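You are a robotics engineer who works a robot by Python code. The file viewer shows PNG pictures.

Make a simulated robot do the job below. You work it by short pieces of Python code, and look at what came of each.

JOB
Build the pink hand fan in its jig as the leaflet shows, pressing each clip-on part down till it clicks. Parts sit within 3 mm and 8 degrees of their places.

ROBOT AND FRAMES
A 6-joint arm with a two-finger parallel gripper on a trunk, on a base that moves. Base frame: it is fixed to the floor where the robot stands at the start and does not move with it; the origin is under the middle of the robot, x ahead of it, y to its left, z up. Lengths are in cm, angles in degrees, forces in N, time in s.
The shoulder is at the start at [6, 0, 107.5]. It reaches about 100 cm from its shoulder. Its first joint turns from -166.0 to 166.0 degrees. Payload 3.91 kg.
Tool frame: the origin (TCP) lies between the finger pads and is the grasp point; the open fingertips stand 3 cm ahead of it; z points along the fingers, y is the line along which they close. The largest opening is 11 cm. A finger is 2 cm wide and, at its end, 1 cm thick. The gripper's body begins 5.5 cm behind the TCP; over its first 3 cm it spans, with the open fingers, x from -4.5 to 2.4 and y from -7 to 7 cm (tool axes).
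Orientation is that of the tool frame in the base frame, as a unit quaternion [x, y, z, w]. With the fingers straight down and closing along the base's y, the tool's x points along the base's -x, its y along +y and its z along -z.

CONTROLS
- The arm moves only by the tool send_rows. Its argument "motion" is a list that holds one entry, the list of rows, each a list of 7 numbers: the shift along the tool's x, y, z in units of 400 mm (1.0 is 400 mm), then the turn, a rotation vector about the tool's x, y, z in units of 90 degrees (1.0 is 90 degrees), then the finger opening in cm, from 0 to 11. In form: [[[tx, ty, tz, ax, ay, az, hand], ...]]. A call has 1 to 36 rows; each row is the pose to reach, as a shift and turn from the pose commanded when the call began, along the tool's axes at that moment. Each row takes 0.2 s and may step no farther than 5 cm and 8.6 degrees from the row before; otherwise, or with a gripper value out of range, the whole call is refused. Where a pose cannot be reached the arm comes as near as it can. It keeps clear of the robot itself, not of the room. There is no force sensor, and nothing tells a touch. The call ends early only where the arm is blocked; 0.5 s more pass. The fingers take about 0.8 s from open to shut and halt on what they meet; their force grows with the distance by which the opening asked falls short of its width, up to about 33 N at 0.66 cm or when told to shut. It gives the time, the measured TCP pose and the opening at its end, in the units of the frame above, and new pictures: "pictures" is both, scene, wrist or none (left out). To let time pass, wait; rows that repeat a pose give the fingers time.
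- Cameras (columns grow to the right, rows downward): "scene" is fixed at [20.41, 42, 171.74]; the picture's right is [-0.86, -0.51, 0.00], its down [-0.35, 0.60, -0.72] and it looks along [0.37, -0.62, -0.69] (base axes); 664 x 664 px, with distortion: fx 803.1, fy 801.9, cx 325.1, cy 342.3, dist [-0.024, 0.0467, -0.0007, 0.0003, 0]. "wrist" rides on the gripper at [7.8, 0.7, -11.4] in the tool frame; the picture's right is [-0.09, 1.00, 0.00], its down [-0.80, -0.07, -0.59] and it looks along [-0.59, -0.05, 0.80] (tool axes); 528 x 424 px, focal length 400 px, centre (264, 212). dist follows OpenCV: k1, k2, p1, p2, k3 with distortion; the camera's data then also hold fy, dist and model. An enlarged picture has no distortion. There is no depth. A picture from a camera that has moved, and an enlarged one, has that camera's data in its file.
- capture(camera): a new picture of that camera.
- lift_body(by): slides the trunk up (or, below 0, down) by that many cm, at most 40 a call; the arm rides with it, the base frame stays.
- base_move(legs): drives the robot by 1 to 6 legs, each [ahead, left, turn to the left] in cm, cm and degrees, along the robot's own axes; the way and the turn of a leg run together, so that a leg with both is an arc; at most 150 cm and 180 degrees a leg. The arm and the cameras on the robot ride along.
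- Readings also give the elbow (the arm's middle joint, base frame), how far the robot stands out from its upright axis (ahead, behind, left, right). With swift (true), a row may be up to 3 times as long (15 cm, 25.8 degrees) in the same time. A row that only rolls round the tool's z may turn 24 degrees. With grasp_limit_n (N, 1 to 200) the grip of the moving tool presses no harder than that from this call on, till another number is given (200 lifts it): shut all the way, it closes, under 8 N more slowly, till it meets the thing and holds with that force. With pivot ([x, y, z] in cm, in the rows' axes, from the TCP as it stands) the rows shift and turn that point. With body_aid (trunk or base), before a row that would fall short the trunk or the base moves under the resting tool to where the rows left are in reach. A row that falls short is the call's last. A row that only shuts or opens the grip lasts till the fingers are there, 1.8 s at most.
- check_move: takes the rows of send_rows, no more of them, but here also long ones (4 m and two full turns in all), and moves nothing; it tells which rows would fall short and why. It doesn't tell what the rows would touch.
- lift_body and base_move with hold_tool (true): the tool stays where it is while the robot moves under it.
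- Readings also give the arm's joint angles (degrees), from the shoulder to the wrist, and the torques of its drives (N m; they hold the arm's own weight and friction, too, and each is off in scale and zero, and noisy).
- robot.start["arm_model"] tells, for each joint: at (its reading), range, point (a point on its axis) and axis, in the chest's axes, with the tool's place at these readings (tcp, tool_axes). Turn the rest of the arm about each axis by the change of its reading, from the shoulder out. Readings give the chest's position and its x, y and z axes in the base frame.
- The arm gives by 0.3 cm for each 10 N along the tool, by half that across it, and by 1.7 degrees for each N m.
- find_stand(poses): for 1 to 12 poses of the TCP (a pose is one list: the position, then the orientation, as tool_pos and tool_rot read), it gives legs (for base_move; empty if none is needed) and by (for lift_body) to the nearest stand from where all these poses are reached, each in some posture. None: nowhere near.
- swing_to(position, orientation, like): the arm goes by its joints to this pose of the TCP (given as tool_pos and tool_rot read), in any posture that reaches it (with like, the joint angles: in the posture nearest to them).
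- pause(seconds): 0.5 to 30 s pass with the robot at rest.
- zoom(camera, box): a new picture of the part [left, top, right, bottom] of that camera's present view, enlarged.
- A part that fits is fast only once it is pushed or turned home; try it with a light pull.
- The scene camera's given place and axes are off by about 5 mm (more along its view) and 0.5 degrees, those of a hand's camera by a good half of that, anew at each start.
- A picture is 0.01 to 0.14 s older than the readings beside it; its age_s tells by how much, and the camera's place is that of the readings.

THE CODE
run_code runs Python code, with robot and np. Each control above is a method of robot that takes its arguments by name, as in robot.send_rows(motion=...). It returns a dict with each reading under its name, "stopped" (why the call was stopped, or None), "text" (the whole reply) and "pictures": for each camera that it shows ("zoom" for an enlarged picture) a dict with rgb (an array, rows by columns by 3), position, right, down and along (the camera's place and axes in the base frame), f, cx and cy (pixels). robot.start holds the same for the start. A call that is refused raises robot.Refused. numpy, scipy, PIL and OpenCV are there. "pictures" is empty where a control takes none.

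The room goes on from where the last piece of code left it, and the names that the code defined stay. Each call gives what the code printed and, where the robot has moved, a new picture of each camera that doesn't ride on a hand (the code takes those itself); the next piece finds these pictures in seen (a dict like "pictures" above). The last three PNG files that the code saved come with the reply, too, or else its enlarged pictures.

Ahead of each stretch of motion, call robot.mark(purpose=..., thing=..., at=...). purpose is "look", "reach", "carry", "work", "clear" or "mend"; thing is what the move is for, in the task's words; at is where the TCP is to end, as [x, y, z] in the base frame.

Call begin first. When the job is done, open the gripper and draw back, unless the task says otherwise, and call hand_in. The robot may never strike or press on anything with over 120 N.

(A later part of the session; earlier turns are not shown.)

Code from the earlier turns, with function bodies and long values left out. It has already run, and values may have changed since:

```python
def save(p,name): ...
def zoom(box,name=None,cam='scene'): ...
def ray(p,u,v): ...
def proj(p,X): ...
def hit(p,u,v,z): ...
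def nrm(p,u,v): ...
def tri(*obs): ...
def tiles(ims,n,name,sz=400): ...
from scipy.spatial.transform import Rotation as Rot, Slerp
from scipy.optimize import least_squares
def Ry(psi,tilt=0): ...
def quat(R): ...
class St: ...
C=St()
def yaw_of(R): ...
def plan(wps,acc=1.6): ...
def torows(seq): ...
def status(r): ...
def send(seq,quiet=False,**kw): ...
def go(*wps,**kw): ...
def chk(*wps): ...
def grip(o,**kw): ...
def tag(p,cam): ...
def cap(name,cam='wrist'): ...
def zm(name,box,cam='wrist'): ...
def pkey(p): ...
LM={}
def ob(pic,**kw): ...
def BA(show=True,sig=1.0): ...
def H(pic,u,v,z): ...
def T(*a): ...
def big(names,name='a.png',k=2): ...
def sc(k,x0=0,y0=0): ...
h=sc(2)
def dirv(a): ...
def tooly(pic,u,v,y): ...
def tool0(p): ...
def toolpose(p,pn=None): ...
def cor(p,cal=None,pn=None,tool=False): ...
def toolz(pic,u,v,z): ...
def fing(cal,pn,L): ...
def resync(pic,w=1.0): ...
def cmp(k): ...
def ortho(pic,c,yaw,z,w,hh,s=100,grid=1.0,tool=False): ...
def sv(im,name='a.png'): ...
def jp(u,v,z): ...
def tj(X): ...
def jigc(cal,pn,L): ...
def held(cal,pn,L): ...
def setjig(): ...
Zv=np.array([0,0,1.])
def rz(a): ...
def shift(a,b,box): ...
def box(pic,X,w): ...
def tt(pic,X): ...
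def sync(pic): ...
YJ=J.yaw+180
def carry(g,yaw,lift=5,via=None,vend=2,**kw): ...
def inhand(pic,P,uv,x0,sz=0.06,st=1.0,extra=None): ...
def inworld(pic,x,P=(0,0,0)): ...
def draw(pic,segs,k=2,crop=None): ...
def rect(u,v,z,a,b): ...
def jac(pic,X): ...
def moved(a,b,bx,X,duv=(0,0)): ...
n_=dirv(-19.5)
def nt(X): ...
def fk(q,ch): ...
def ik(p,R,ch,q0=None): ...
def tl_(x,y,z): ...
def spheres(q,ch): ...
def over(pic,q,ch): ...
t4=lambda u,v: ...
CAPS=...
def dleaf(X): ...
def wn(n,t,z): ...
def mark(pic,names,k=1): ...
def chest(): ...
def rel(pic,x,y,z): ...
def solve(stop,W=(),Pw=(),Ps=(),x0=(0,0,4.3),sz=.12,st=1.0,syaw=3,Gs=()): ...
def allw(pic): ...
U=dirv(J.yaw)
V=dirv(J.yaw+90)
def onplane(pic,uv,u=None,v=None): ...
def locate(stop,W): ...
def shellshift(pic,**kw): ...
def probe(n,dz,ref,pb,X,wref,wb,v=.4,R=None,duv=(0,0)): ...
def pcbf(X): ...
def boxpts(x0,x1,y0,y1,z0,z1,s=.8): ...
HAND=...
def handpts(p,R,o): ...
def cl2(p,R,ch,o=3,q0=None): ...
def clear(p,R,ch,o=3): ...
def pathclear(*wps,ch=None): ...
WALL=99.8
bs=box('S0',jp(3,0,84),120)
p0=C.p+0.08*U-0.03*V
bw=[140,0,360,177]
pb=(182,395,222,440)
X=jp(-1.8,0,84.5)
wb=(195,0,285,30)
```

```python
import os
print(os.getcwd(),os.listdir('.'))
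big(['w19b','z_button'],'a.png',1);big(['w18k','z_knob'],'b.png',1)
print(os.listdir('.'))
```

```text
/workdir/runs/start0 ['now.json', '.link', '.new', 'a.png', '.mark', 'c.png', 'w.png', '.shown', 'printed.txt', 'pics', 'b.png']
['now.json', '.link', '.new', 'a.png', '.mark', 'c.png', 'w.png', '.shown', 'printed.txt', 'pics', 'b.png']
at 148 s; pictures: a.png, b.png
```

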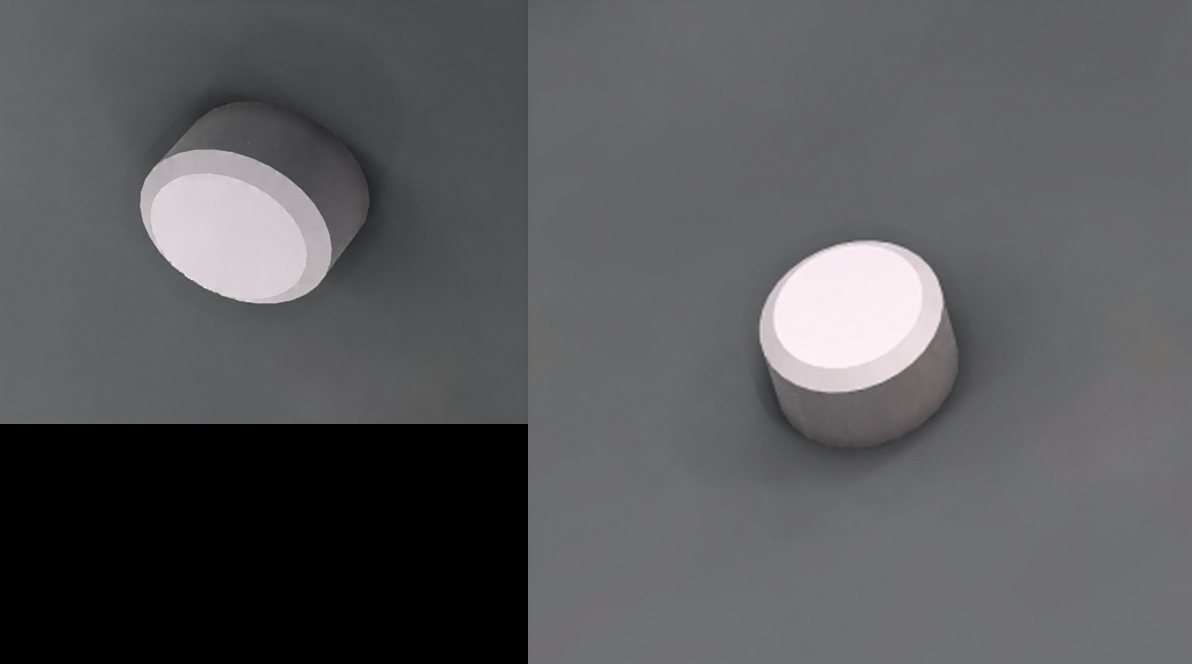

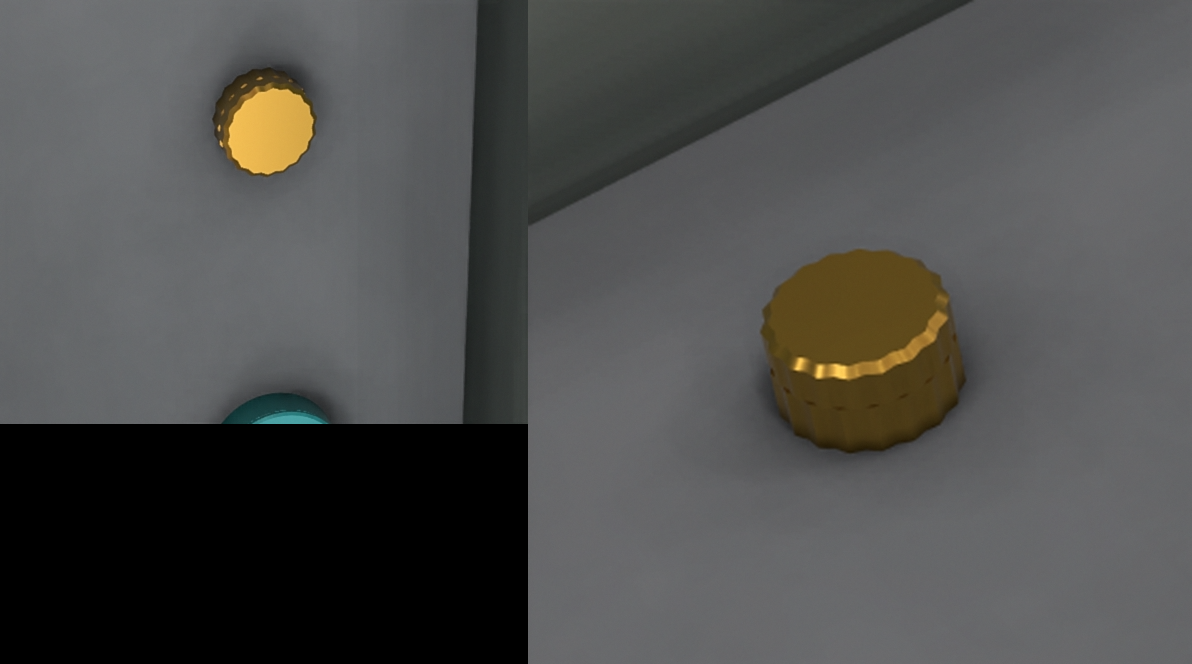

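```python
print(T('w19b',(229,236),'z_button',(320,305)))
print(T('w18k',(271,131),'z_knob',(327,308)))
print(CAPS);print(HAND.min(0),HAND.max(0),WALL)
def st(n,t,z,hd=-19.5): X=wn(n,t,z);return [X[0],X[1],z,hd]
KN=np.array([92.4,-23.3,83.1]);TE=np.array([89.8,-30.6,83.1])
for n,t in [(17,-2),(18,-2),(18,-6),(19,-3),(21,-5)]:
    ch=st(n,t,112.4);print('stand',n,t)
    for nm,p in [('knob',KN),('teal',TE)]:
        for tl in (0,5,-5): print('  ',nm,tl,clear(p,Ry(-19.5,tl),ch,3.5))
    for z in (112.4,105.4,98):
        ch=st(n,t,z);print('   jig z',z,clear(jp(1,0,87),Ry(YJ),ch),'|',clear(jp(-6.7,0,86),Ry(YJ),ch))
```

```text
(array([75.42,  1.36, 80.82]), [0.0, 0.0])
(array([ 92.47, -23.41,  80.94]), [0.03, 0.03])
[(1, array([ 5.96, -0.11,  0.01]), array([12.47,  8.9 , 41.85]), 4.8), (2, array([ 9.22324836, 11.2363652 , 41.85119998]), array([15.71675164,  6.5636348 , 41.84880002]), 5.2), (2, array([12.47,  8.9 , 41.85]), array([18.39244831, 17.12622086, 33.70834018]), 4.6), (3, array([18.39244831, 17.12622086, 33.70834018]), array([21.75784338, 21.80381401, 32.03674262]), 4.3), (3, array([23.44054091, 24.14261058, 31.20094385]), array([31.85402859, 35.83659345, 27.02194997]), 4.0), (4, array([37.13, 32.04, 28.52]), array([37.13, 32.04, 20.02]), 4.3), (4, array([37.13, 32.04, 27.02]), array([34.69493627, 33.7922739 , 27.02089999]), 4.2), (5, array([37.1363006 , 27.05200269, 14.51499526]), array([37.1372986 , 37.05199764, 14.52499546]), 3.3), (5, array([39.63659936, 32.05124968, 15.02099494]), array([39.63599929, 32.04974971, 16.52099407]), 2.8), (5, array([28.83510995, 32.74843156, 18.91737324]), array([33.13479969, 32.04740107, 19.51839266]), 2.2)]
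[ -5.2  -7.  -15.3] [10.5  7.  -5.5] 99.8
stand 17 -2
   knob 0 err 0.0 j3 33 j5 65 j6 14 arm 0.4 hand 9.4 wall -0.3
   knob 5 err 0.0 j3 39 j5 56 j6 15 arm 0.4 hand 8.8 wall 0.3
   knob -5 err 0.0 j3 26 j5 74 j6 13 arm -0.3 hand 10.2 wall -1.3
   teal 0 err 0.0 j3 36 j5 64 j6 8 arm 0.7 hand 8.7 wall -0.3
   teal 5 err 0.0 j3 41 j5 55 j6 8 arm 0.6 hand 8.0 wall 0.3
   teal -5 err 0.0 j3 29 j5 72 j6 7 arm 0.1 hand 9.4 wall -1.3
   jig z 112.4 err 0.0 j3 129 j5 0 j6 -86 arm 19.8 hand 13.9 wall 41.4 | err 0.0 j3 128 j5 -0 j6 -80 arm 18.6 hand 12.6 wall 40.9
   jig z 105.4 err 0.0 j3 130 j5 15 j6 -87 arm 19.8 hand 13.9 wall 44.3 | err 0.0 j3 130 j5 12 j6 -70 arm 18.6 hand 12.6 wall 44.2
   jig z 98 err 0.0 j3 127 j5 34 j6 -87 arm 19.8 hand 13.9 wall 44.3 | err 0.0 j3 128 j5 31 j6 -70 arm 18.6 hand 12.6 wall 44.2
stand 18 -2
   knob 0 err 0.0 j3 36 j5 63 j6 14 arm 1.0 hand 9.4 wall -0.3
   knob 5 err 0.0 j3 42 j5 55 j6 15 arm 0.8 hand 8.8 wall 0.3
   knob -5 err 0.0 j3 30 j5 72 j6 13 arm 0.4 hand 10.2 wall -1.3
   teal 0 err 0.0 j3 39 j5 62 j6 8 arm 1.2 hand 8.7 wall -0.3
   teal 5 err 0.0 j3 44 j5 53 j6 9 arm 1.0 hand 8.0 wall 0.3
   teal -5 err 0.0 j3 33 j5 70 j6 7 arm 0.8 hand 9.4 wall -1.3
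   jig z 112.4 err 0.0 j3 130 j5 -1 j6 -91 arm 19.8 hand 13.9 wall 40.3 | err 0.0 j3 128 j5 -0 j6 -89 arm 18.6 hand 12.6 wall 39.9
   jig z 105.4 err 0.0 j3 131 j5 14 j6 -87 arm 19.8 hand 13.9 wall 44.3 | err 0.0 j3 132 j5 11 j6 -69 arm 18.6 hand 12.6 wall 44.2
   jig z 98 err 0.0 j3 128 j5 33 j6 -87 arm 19.8 hand 13.9 wall 44.3 | err 0.0 j3 130 j5 30 j6 -69 arm 18.6 hand 12.6 wall 44.2
stand 18 -6
   knob 0 err 0.0 j3 34 j5 65 j6 17 arm 0.5 hand 9.4 wall -0.3
   knob 5 err 0.0 j3 40 j5 56 j6 18 arm 0.3 hand 8.8 wall 0.3
   knob -5 err 0.0 j3 27 j5 73 j6 16 arm -0.2 hand 10.2 wall -1.3
   teal 0 err 0.0 j3 38 j5 62 j6 11 arm 0.9 hand 8.7 wall -0.3
   teal 5 err 0.0 j3 44 j5 54 j6 12 arm 0.7 hand 8.0 wall 0.3
   teal -5 err 0.0 j3 32 j5 71 j6 10 arm 0.5 hand 9.4 wall -1.3
   jig z 112.4 err 0.0 j3 129 j5 -0 j6 -89 arm 19.8 hand 13.9 wall 40.3 | err 0.0 j3 128 j5 -0 j6 -74 arm 18.6 hand 12.6 wall 41.3
   jig z 105.4 err 0.0 j3 132 j5 13 j6 -78 arm 19.8 hand 13.9 wall 44.3 | err 0.0 j3 131 j5 12 j6 -60 arm 18.6 hand 12.6 wall 44.2
   jig z 98 err 0.0 j3 129 j5 33 j6 -78 arm 19.8 hand 13.9 wall 44.3 | err 0.0 j3 129 j5 31 j6 -61 arm 18.6 hand 12.6 wall 44.2
stand 19 -3
   knob 0 err 0.0 j3 39 j5 62 j6 15 arm 1.3 hand 9.4 wall -0.3
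   knob 5 err 0.0 j3 45 j5 53 j6 16 arm 1.0 hand 8.8 wall 0.3
   knob -5 err 0.0 j3 33 j5 70 j6 14 arm 0.9 hand 10.2 wall -1.3
   teal 0 err 0.0 j3 42 j5 60 j6 9 arm 1.6 hand 8.7 wall -0.3
   teal 5 err 0.0 j3 47 j5 52 j6 10 arm 1.3 hand 8.0 wall 0.3
   teal -5 err 0.0 j3 36 j5 68 j6 8 arm 1.3 hand 9.4 wall -1.3
   jig z 112.4 err 0.0 j3 129 j5 -0 j6 -102 arm 19.8 hand 13.9 wall 39.3 | err 0.0 j3 127 j5 -0 j6 -95 arm 18.6 hand 12.6 wall 39.2
   jig z 105.4 err 0.0 j3 133 j5 13 j6 -85 arm 19.8 hand 13.9 wall 44.3 | err 0.0 j3 134 j5 10 j6 -66 arm 18.6 hand 12.6 wall 44.2
   jig z 98 err 0.0 j3 130 j5 32 j6 -85 arm 19.8 hand 13.9 wall 44.3 | err 0.0 j3 131 j5 30 j6 -66 arm 18.6 hand 12.6 wall 44.2
stand 21 -5
   knob 0 err 0.0 j3 44 j5 59 j6 17 arm 2.0 hand 9.4 wall -0.3
   knob 5 err 0.0 j3 49 j5 51 j6 19 arm 1.5 hand 8.8 wall 0.3
   knob -5 err 0.0 j3 38 j5 67 j6 16 arm 1.9 hand 10.2 wall -1.3
   teal 0 err 0.0 j3 47 j5 57 j6 11 arm 2.3 hand 8.7 wall -0.3
   teal 5 err 0.0 j3 52 j5 49 j6 12 arm 1.9 hand 8.0 wall 0.3
   teal -5 err 0.0 j3 42 j5 65 j6 10 arm 2.3 hand 9.4 wall -1.3
   jig z 112.4 err 0.0 j3 129 j5 -0 j6 -121 arm 19.8 hand 13.9 wall 37.2 | err 0.0 j3 127 j5 -0 j6 -107 arm 18.6 hand 12.6 wall 37.8
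   jig z 105.4 err 0.0 j3 137 j5 9 j6 -79 arm 19.8 hand 13.9 wall 44.3 | err 0.0 j3 136 j5 7 j6 -59 arm 18.6 hand 12.6 wall 44.2
   jig z 98 err 0.0 j3 134 j5 31 j6 -79 arm 19.8 hand 13.9 wall 44.3 | err 0.0 j3 134 j5 29 j6 -59 arm 18.6 hand 12.6 wall 44.2
at 148 s; pictures: none, as the robot has not moved
```

```python
def tgrip(X,yaw,tilt,x,z):
    R=Ry(yaw,tilt);return np.array(X,float)-R@np.array([x,0,z]),R
KN=np.array([92.47,-23.41,79.85]);TE=np.array([89.8,-30.6,79.85])
for n,t in [(18.3,2),(18.3,4),(18.8,2),(18.8,4)]:
    ch=st(n,t,112.4);print('stand',n,t)
    for nm,X,zz in [('knob',KN,3.4),('teal',TE,3.5)]:
        for tl,x in ((0,-.6),(3,-.5),(5,-.4)): print('  ',nm,tl,x,clear(*tgrip(X,-19.5,tl,x,zz),ch,3.5))
    ch=st(n,t,103);print('   jig',clear(jp(1,0,87),Ry(YJ),ch),'| motor',clear([46.3,-54.3,84],Ry(YJ),ch),'| duct',clear([92.9,-9,85],Ry(-19.5),ch),'| imp',clear([82,-2.2,84],Ry(20),ch))
for y in (0,20,45,70): print(y,clear([75.42,1.36,83.3],Ry(y),chest()))
print(C.last['text'])
print(T('w18t',(264,212),'w18k',(277,470)) if 0 else '')
big(['w18t','w18h','w18e'],'a.png',1)
```

```text
stand 18.3 2
   knob 0 -0.6 err 0.0 j3 41 j5 61 j6 11 arm 1.6 hand 8.9 wall 0.2
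   knob 3 -0.5 err 0.0 j3 44 j5 56 j6 12 arm 1.5 hand 8.4 wall 0.6
   knob 5 -0.4 err 0.0 j3 46 j5 52 j6 12 arm 1.2 hand 8.2 wall 0.9
   teal 0 -0.6 err 0.0 j3 42 j5 60 j6 5 arm 1.7 hand 8.0 wall 0.3
   teal 3 -0.5 err 0.0 j3 45 j5 55 j6 5 arm 1.6 hand 7.6 wall 0.8
   teal 5 -0.4 err 0.0 j3 48 j5 52 j6 5 arm 1.4 hand 7.3 wall 1.0
   jig err 0.0 j3 129 j5 21 j6 -96 arm 19.8 hand 13.9 wall 44.3 | motor err 0.0 j3 83 j5 45 j6 -127 arm 9.3 hand 4.7 wall 30.0 | duct err 0.0 j3 45 j5 67 j6 23 arm 7.3 hand 9.8 wall 4.0 | imp err 0.0 j3 72 j5 52 j6 -10 arm 7.8 hand 5.2 wall 15.5
stand 18.3 4
   knob 0 -0.6 err 0.0 j3 41 j5 60 j6 9 arm 1.7 hand 8.9 wall 0.2
   knob 3 -0.5 err 0.0 j3 45 j5 55 j6 10 arm 1.6 hand 8.4 wall 0.6
   knob 5 -0.4 err 0.0 j3 47 j5 52 j6 10 arm 1.4 hand 8.2 wall 0.9
   teal 0 -0.6 err 0.0 j3 42 j5 60 j6 3 arm 1.8 hand 8.0 wall 0.3
   teal 3 -0.5 err 0.0 j3 45 j5 55 j6 3 arm 1.7 hand 7.6 wall 0.8
   teal 5 -0.4 err 0.0 j3 47 j5 52 j6 3 arm 1.5 hand 7.3 wall 1.0
   jig err 0.0 j3 128 j5 22 j6 -101 arm 19.8 hand 13.9 wall 44.3 | motor err 0.0 j3 80 j5 47 j6 -129 arm 9.2 hand 4.7 wall 29.9 | duct err 0.0 j3 47 j5 66 j6 21 arm 7.8 hand 9.8 wall 4.0 | imp err 0.0 j3 73 j5 51 j6 -11 arm 7.8 hand 5.2 wall 15.5
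stand 18.8 2
   knob 0 -0.6 err 0.0 j3 42 j5 60 j6 11 arm 1.8 hand 8.9 wall 0.2
   knob 3 -0.5 err 0.0 j3 46 j5 55 j6 12 arm 1.7 hand 8.4 wall 0.6
   knob 5 -0.4 err 0.0 j3 48 j5 51 j6 12 arm 1.4 hand 8.2 wall 0.9
   teal 0 -0.6 err 0.0 j3 43 j5 59 j6 5 arm 2.0 hand 8.0 wall 0.3
   teal 3 -0.5 err 0.0 j3 47 j5 54 j6 5 arm 1.8 hand 7.6 wall 0.8
   teal 5 -0.4 err 0.0 j3 49 j5 51 j6 5 arm 1.6 hand 7.3 wall 1.0
   jig err 0.0 j3 130 j5 21 j6 -97 arm 19.8 hand 13.9 wall 44.3 | motor err 0.0 j3 84 j5 45 j6 -128 arm 9.2 hand 4.7 wall 30.0 | duct err 0.0 j3 46 j5 67 j6 23 arm 7.4 hand 9.8 wall 4.0 | imp err 0.0 j3 73 j5 51 j6 -9 arm 7.8 hand 5.2 wall 15.5
stand 18.8 4
   knob 0 -0.6 err 0.0 j3 43 j5 60 j6 9 arm 2.0 hand 8.9 wall 0.2
   knob 3 -0.5 err 0.0 j3 46 j5 54 j6 10 arm 1.8 hand 8.4 wall 0.6
   knob 5 -0.4 err 0.0 j3 48 j5 51 j6 10 arm 1.6 hand 8.2 wall 0.9
   teal 0 -0.6 err 0.0 j3 43 j5 59 j6 3 arm 2.0 hand 8.0 wall 0.3
   teal 3 -0.5 err 0.0 j3 47 j5 54 j6 3 arm 1.9 hand 7.6 wall 0.8
   teal 5 -0.4 err 0.0 j3 49 j5 51 j6 3 arm 1.7 hand 7.3 wall 1.0
   jig err 0.0 j3 129 j5 22 j6 -101 arm 19.8 hand 13.9 wall 44.3 | motor err 0.0 j3 81 j5 46 j6 -129 arm 9.1 hand 4.7 wall 29.8 | duct err 0.0 j3 48 j5 66 j6 21 arm 7.9 hand 9.8 wall 4.0 | imp err 0.0 j3 74 j5 50 j6 -11 arm 7.8 hand 5.2 wall 15.5
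0 err 0.0 j3 74 j5 47 j6 12 arm 9.7 hand 7.0 wall 23.5
20 err 0.0 j3 74 j5 47 j6 -8 arm 9.7 hand 7.5 wall 22.9
45 err 0.0 j3 74 j5 47 j6 -33 arm 9.7 hand 5.1 wall 21.8
70 err 0.0 j3 74 j5 47 j6 -58 arm 9.7 hand 3.4 wall 22.1
time_s: 147.8
tool_pos: [42.46, -25.31, 85.57]
tool_rot: [-0.573, 0.82, -0.002, 0.0]
opening: 3.54
joint angles: [15.4, 39.7, 0.0, 119.6, -0.2, 20.4, -99.9]
joint torques: [0.82, -11.54, 0.48, -0.39, -0.16, 0.13, -0.04]
elbow: [38.58, -15.64, 141.7]
joints allow a turn about the tool's z of: [270.0, -70.0]
trunk travel left (down, up): [-46.8, 7.2]
robot x, y, heading: [12.05, -2.16, -15.0]
stands out: [42.0, 28.0, 28.0, 28.0]
chest position: [12.56, -2.12, 105.27]
chest axes: [[0.9668, -0.2557, -0.0009], [0.2557, 0.9668, 0.0006], [0.0007, -0.0008, 1.0]]
at 148 s; pictures: a.png
```

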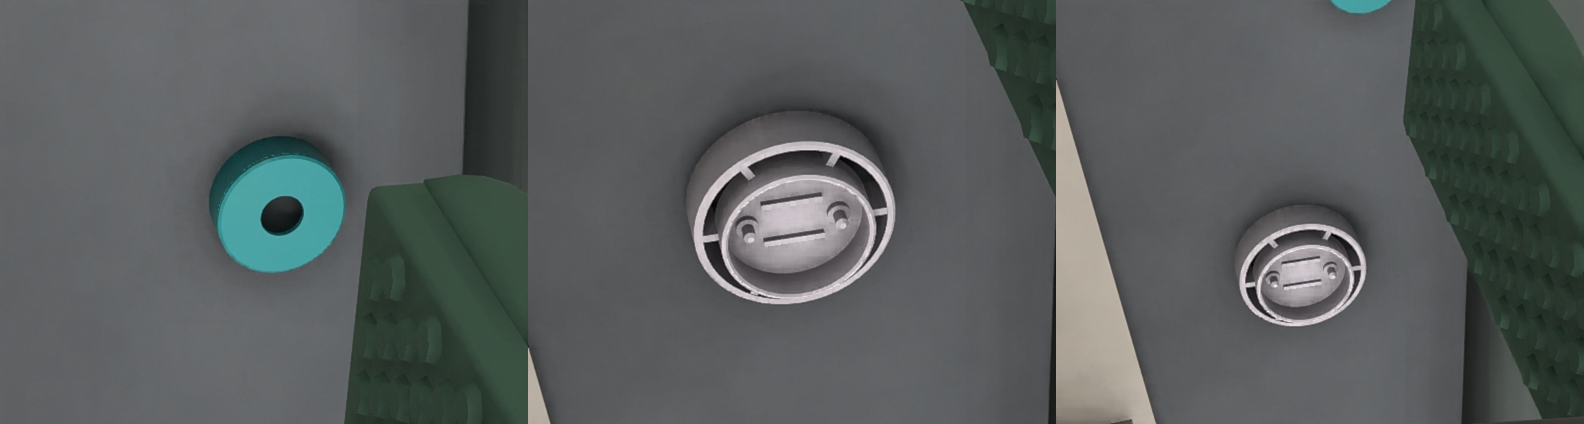

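```python
robot.mark(purpose='clear',thing='cover',at=[float(x) for x in p0+4.5*Zv])
go(dict(p=p0-3.0*Zv,v=.5),quiet=True);grip(4.6,quiet=True)
go(dict(p=p0+4.5*Zv,o=4.2))
zm('s69',box('S68',jp(-1,0,83),110),'scene')
def lift(by):
    r=robot.lift_body(by=float(by));dz=r['chest position'][2]-C.last['chest position'][2];C.last=r;C.p=C.p+dz*Zv;C.log.append(r['text']);status(r);return r
def legto(n,t,hd):
    x,y,h_=C.last['robot x, y, heading'];ch=chest();d=wn(n,t,0)[:2]-np.array(ch[:2]);a=np.radians(ch[3]);dh=(hd-ch[3]+180)%360-180
    b=a+np.radians(dh)/2;k=1 if abs(dh)<1e-3 else (np.radians(dh)/2)/np.sin(np.radians(dh)/2)
    return [float(k*(d[0]*np.cos(b)+d[1]*np.sin(b))),float(k*(-d[0]*np.sin(b)+d[1]*np.cos(b))),float(dh)]
def drive(legs,**kw):
    r=robot.base_move(legs=legs,**kw);C.last=r;C.p=np.array(r['tool_pos'],float);C.R=Rot.from_quat(r['tool_rot']).as_matrix();C.log.append(r['text']);status(r);print('stand',nt(np.array(chest()[:3])),chest()[3]);return r
print(nt(np.array(chest()[:3])),legto(18.3,2.5,-19.5))
zm('s69e',[380,480,600,664],'scene')
big(['s69','s69e'],'a.png',1)
```

```text
t 150.7 pos [42.25, -25.33, 92.89] err [-0.12  0.12 -0.06] yaw 69.89 roterr [-0.03 -0.16  0.11] open 4.21 stop None 
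  j [15.5, 27.2, 0.0, 118.1, 0.0, 34.6, -100.2] tq [0.64, -8.46, 0.96, -2.44, -0.5, 0.11, -0.06] trunk [12.54, -2.1, 105.28]
[ 12.5   2.2 105.3] [5.787072685597589, 0.05689559590929003, -4.6911136108090545]
at 151 s; pictures: scene, a.png
```

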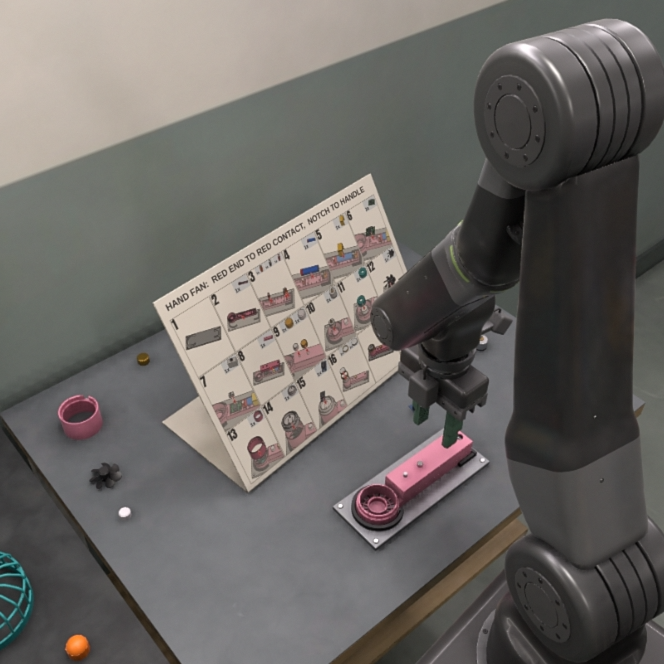

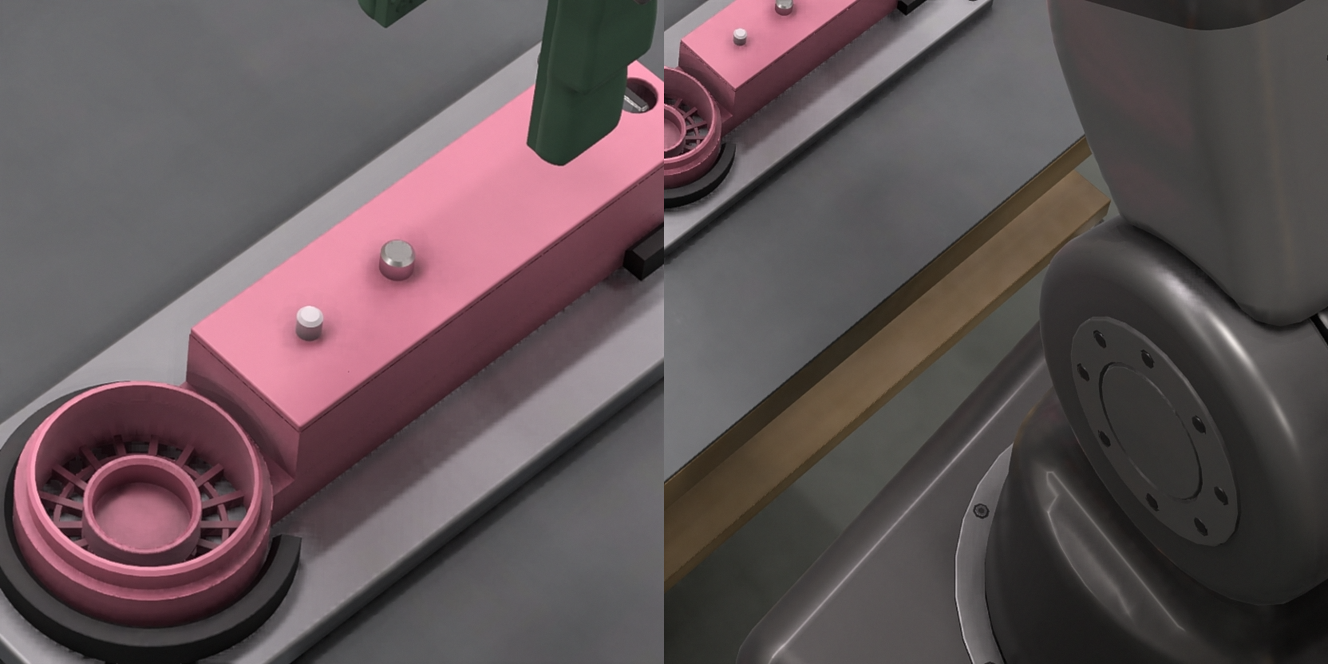

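```python
cap('w69');zm('w69a',box('w69',jp(-0.4,0,84.2),130));zm('w69b',box('w69',jp(-6.7,0,82),150))
zm('s69a',box('S68',jp(-0.4,0,84.2),56),'scene');zm('s69b',box('S68',jp(-6.7,0,82),66),'scene')
big(['w69'],'a.png',2);big(['w69a','s69a'],'b.png',2);big(['w69b','s69b'],'c.png',2)
```

```text
at 151 s; pictures: a.png
```

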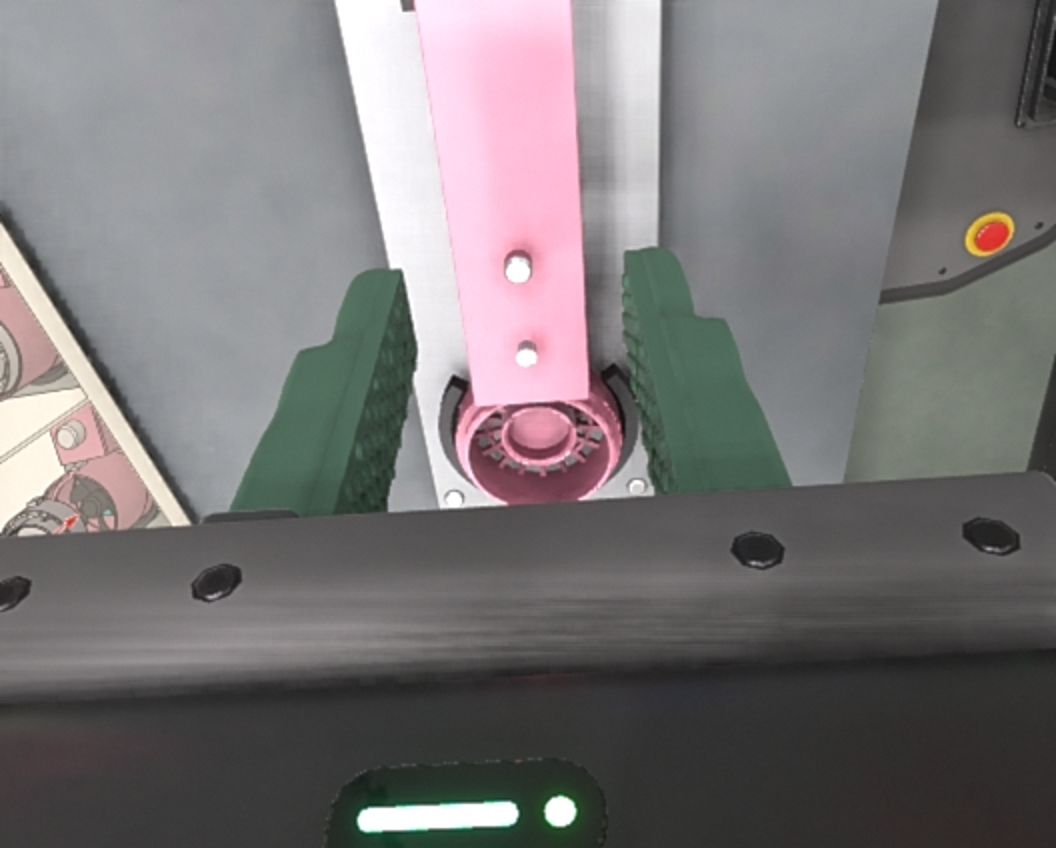

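View /workdir/runs/start0/b.png

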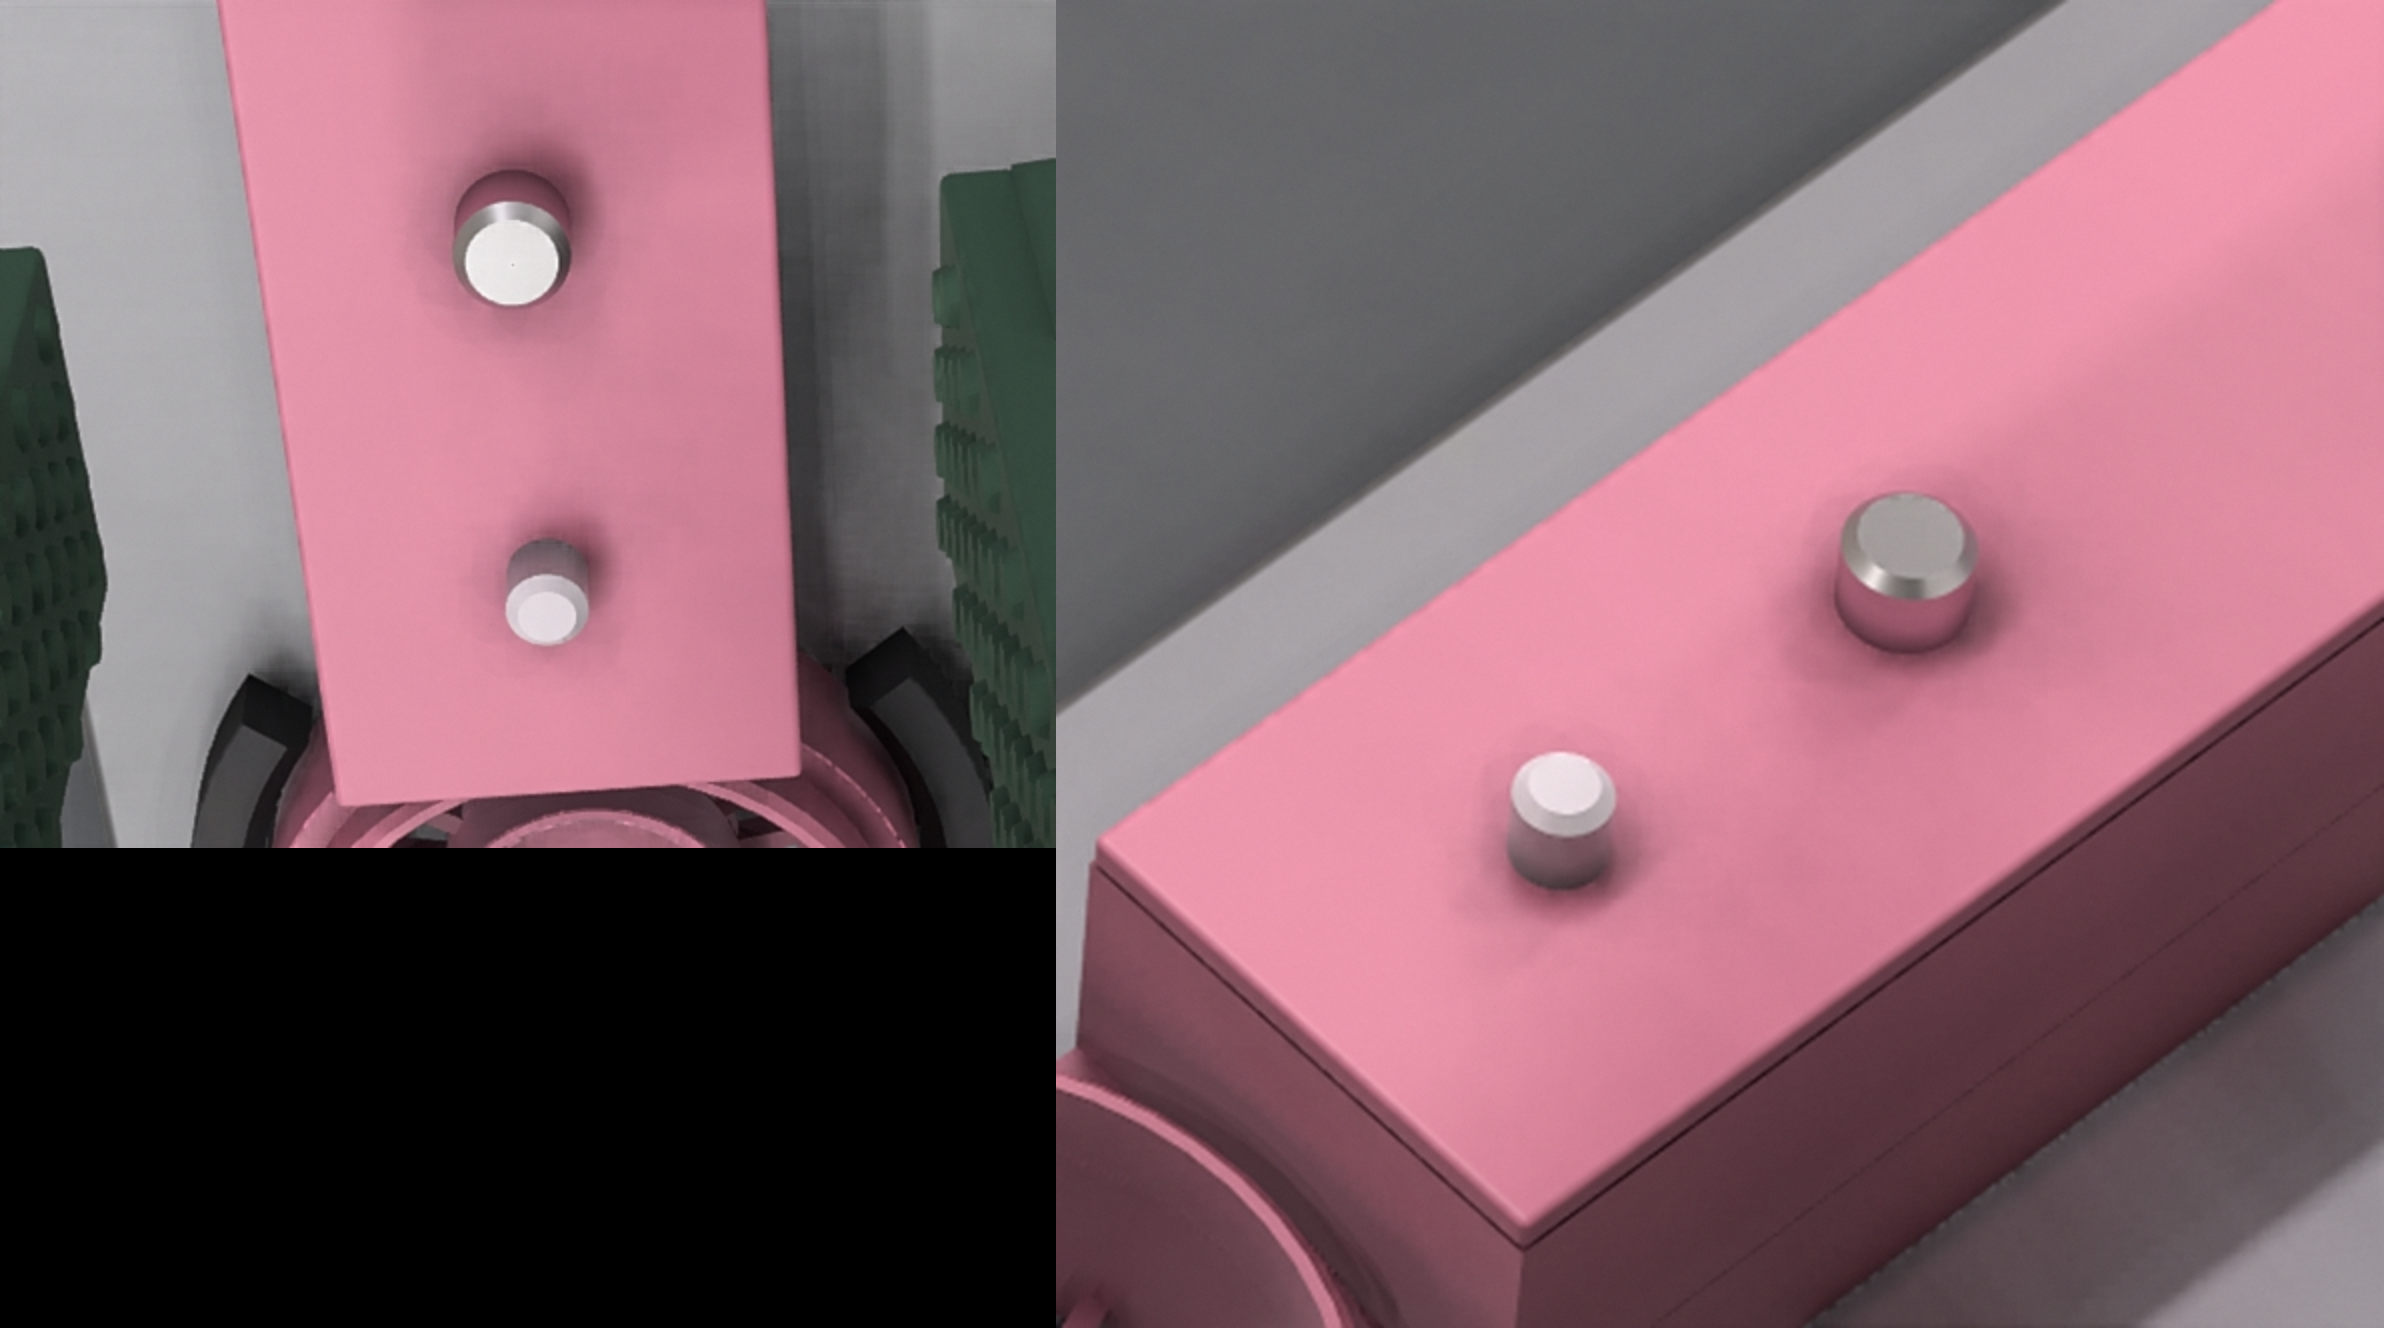

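View /workdir/runs/start0/c.png

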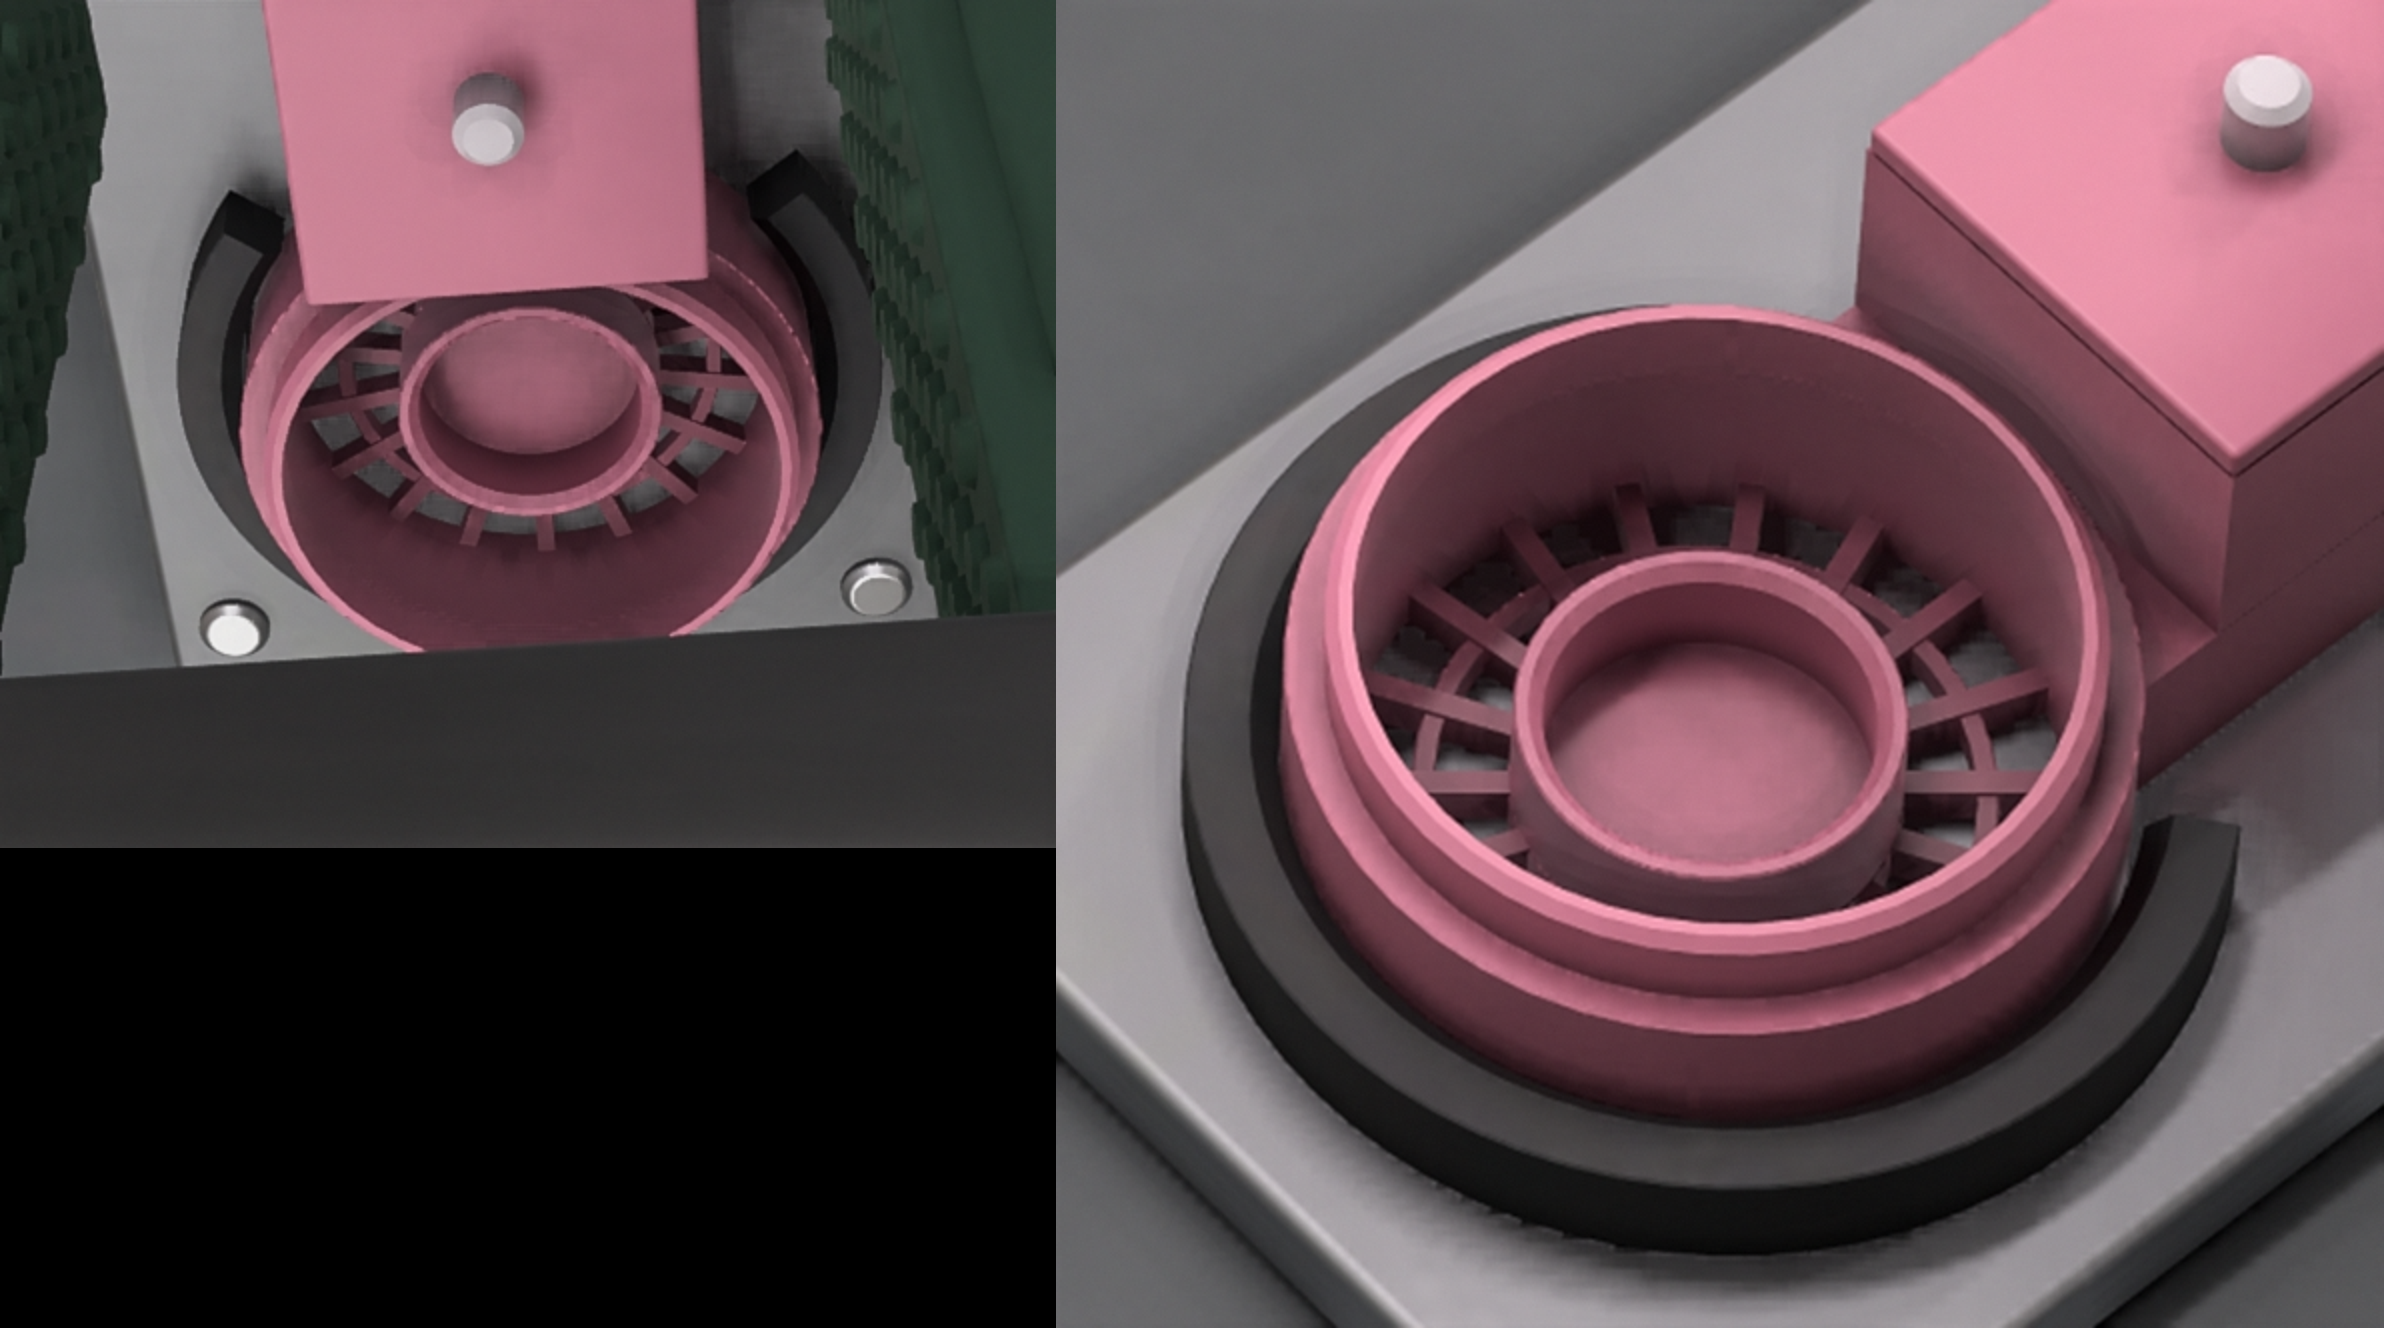

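```python
def g(u,v): return h(u-1056,v)
def cfit(obs,x0,z=None,r=None,tool=False,quiet=False):
    """circle (horizontal, or normal to tool z) through picture points; x0=(x,y,z,r)"""
    cs=[(cor(p,tool=tool),np.array(uv,float)) for p,uv in obs]
    def f(x):
        out=[]
        for c,uv in cs:
            P=np.array([hit(c,a,b,x[2]) for a,b in uv]);out.append(np.linalg.norm(P[:,:2]-x[:2],axis=1)-x[3])
        return np.concatenate(out+[[0 if z is None else 10*(x[2]-z)],[0 if r is None else 10*(x[3]-r)]])
    s=least_squares(f,np.array(x0,float),loss='soft_l1',f_scale=.03)
    if not quiet: print('circle',np.round(s.x,3),'' if tool else tj(s.x[:3]),'res',np.round(s.fun[:-2],2).tolist())
    return s.x
def circ(c,r,n=48,ax=None):
    a=np.linspace(0,2*np.pi,n+1);P=np.stack([r*np.cos(a),r*np.sin(a),0*a],1)
    return np.array(c[:3])+(P if ax is None else P@ax.T)
locate('w69',[('w69b','jB',h(233,633)),('w69b','jA',h(877,595))])
for nm,a,b in [('pM',(512,262),(1910,537)),('pW',(547,616),(1565,783)),('cvF',(340,804),(1100,845)),('cvN',(799,774),(1524,1226))]:
    X,e=T('w69a',h(*a),'s69a',g(*b));LM[nm]=np.array(X,float);print(nm,tj(X),e)
c0=jp(-6.7,0,82)
cup=cfit([('s69b',[g(*p) for p in [(1513,715),(1908,715),(1710,549),(1712,879)]]),('w69b',[h(*p) for p in [(399,411),(661,408),(530,308),(533,514)]])],[*c0,1.3])
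cupi=cfit([('s69b',[g(*p) for p in [(1545,724),(1876,724),(1710,582),(1712,862)]])],[*c0,1.1],z=cup[2]-.1)
cupf=cfit([('s69b',[g(*p) for p in [(1710,642),(1620,660),(1800,662),(1560,712),(1862,720)]]),('w69b',[h(*p) for p in [(535,454),(460,432),(605,428),(430,398),(632,392)]])],[*c0,1.1],r=cupi[3])
lip=cfit([('s69b',[g(*p) for p in [(1352,615),(2086,620),(1712,318),(1722,922)]]),('w69b',[h(*p) for p in [(281,480),(781,465),(425,651),(672,634),(415,300)]])],[*c0,2.4])
lipo=cfit([('s69b',[g(*p) for p in [(1323,625),(2110,630),(1722,954)]])],[*c0,2.6],z=lip[2]-.1)
sh=cfit([('s69b',[g(*p) for p in [(1283,680),(2144,690),(1722,1034)]]),('w69b',[h(*p) for p in [(241,440),(821,430)]])],[*c0,2.9])
```

```text
pose corr [-0.02  0.05  0.01  0.03 -0.01  0.04] res [0.5, 0.6, -0.3, -0.3]
pM [ 9.700e-01 -1.000e-02  8.445e+01] [0.01, 0.01]
pW [-1.81 -0.   84.47] [0.01, 0.01]
cvF [-3.79  1.76 83.8 ] [0.01, 0.01]
cvN [-3.8  -1.77 83.82] [0.01, 0.01]
circle [ 45.798 -16.19   81.727   1.328] [-6.800e+00  1.000e-02  8.173e+01] res [0.02, -0.0, 0.01, 0.0, -0.01, 0.01, -0.01, -0.02]
circle [ 45.806 -16.195  81.627   1.127] [-6.800e+00  2.000e-02  8.163e+01] res [-0.01, -0.01, 0.01, 0.01]
circle [ 45.769 -16.215  80.975   1.127] [-6.770e+00 -1.000e-02  8.098e+01] res [-0.02, -0.0, 0.01, 0.02, 0.01, 0.02, -0.01, -0.0, -0.01, -0.02]
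circle [ 45.793 -16.191  82.848   2.452] [-6.800e+00  1.000e-02  8.285e+01] res [0.01, 0.0, -0.01, -0.01, -0.01, 0.0, 0.0, 0.0, 0.01]
circle [ 45.818 -16.201  82.748   2.64 ] [-6.800e+00  3.000e-02  8.275e+01] res [0.0, 0.0, 0.0]
circle [ 45.799 -16.157  82.27    2.891] [-6.83 -0.   82.27] res [0.0, 0.01, -0.0, -0.0, -0.0]
at 151 s; pictures: none, as the robot has not moved
```

```python
robot.mark(purpose='reach',thing='gold knob',at=[92.0,-23.2,83.2])
lift(7.1)
r=drive([legto(18.3,2.5,-19.5)])
print(r['text'])
zm('s70e',[380,440,604,664],'scene');big(['s70e'],'a.png',1)
cap('w70')
```

```text
t 152.1 pos [42.4, -25.35, 99.97] err [0.03 0.1  0.02] yaw 69.89 roterr [-0.03 -0.16  0.11] open 4.21 stop None 
  j [15.5, 27.2, 0.0, 118.0, 0.0, 34.6, -100.2] tq [0.74, -9.48, 0.71, -2.17, -0.39, 0.04, 0.04] trunk [12.46, -2.15, 112.28]
t 153.6 pos [45.82, -29.35, 99.89] err [0. 0. 0.] yaw 65.25 roterr [0. 0. 0.] open 4.21 stop None 
  j [15.5, 27.2, 0.0, 118.1, 0.0, 34.6, -100.2] tq [0.14, -9.0, 0.74, -2.51, -0.44, -0.02, 0.08] trunk [18.05, -3.69, 112.4]
stand [ 18.2   2.5 112.4] -19.54205462974187
time_s: 153.6
tool_pos: [45.82, -29.35, 99.89]
tool_rot: [-0.539, 0.842, -0.001, 0.0]
opening: 4.21
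joint angles: [15.5, 27.2, 0.0, 118.1, 0.0, 34.6, -100.2]
joint torques: [0.14, -9.0, 0.74, -2.51, -0.44, -0.02, 0.08]
elbow: [36.24, -14.31, 153.17]
trunk travel left (down, up): [-53.9, 0.1]
robot x, y, heading: [18.05, -3.83, -19.3]
stands out: [42.1, 28.0, 28.0, 28.0]
chest position: [18.05, -3.69, 112.4]
chest axes: [[0.9424, -0.3345, -0.0005], [0.3345, 0.9424, 0.0004], [0.0004, -0.0006, 1.0]]
at 154 s; pictures: scene, a.png
```

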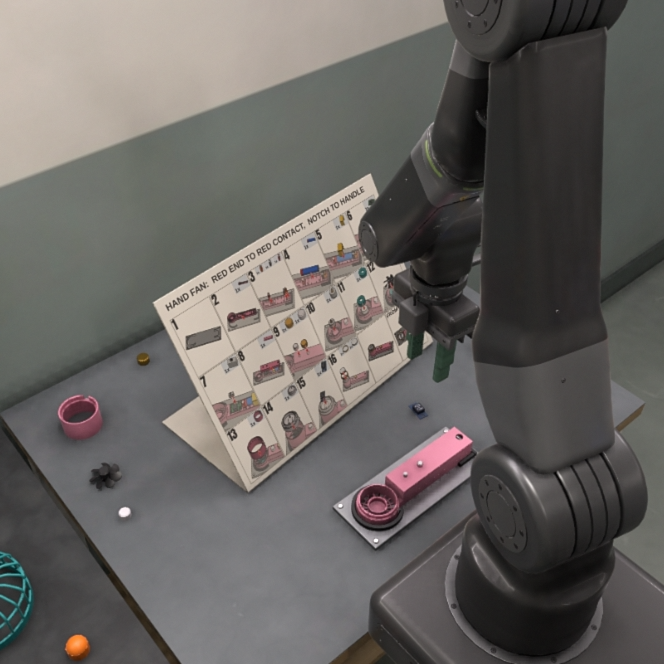

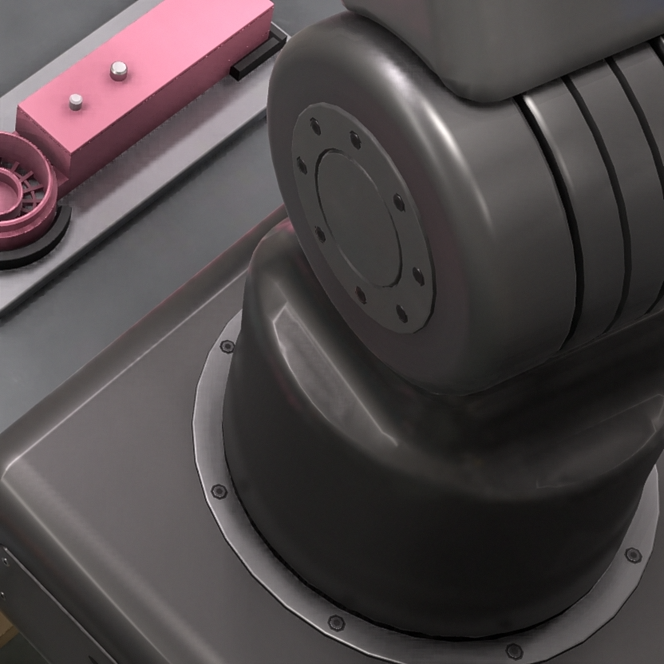

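```python
gk,Rk=tgrip(KN,-19.5,4,-.35,3.35);print(gk,nt(gk))
wps=[dict(p=wn(66,0,112.5),R=Ry(10,1),r=8),dict(p=wn(91.5,8.5,113),R=Rk,r=7,o=3.4),dict(p=gk+5*Zv-.5*n_,v=3.5)]
pathclear(*wps);chk(*wps)
print(clear(gk,Rk,chest()))
```

```text
[ 91.92059875 -23.21544681  83.1674248 ] [94.4  8.8 83.2]
rows 22 ikerr 0.00 arm 4.8@21 hand 3.4@10 wall 1.2 qmin [-11.  22.  48.  -1.  35. -98.] qmax [ 15.  72. 118.   0.  75.  11.]
every row is in reach
err 0.0 j3 45 j5 54 j6 11 arm 1.4 hand 8.4 wall 0.7
at 154 s; pictures: scene
```

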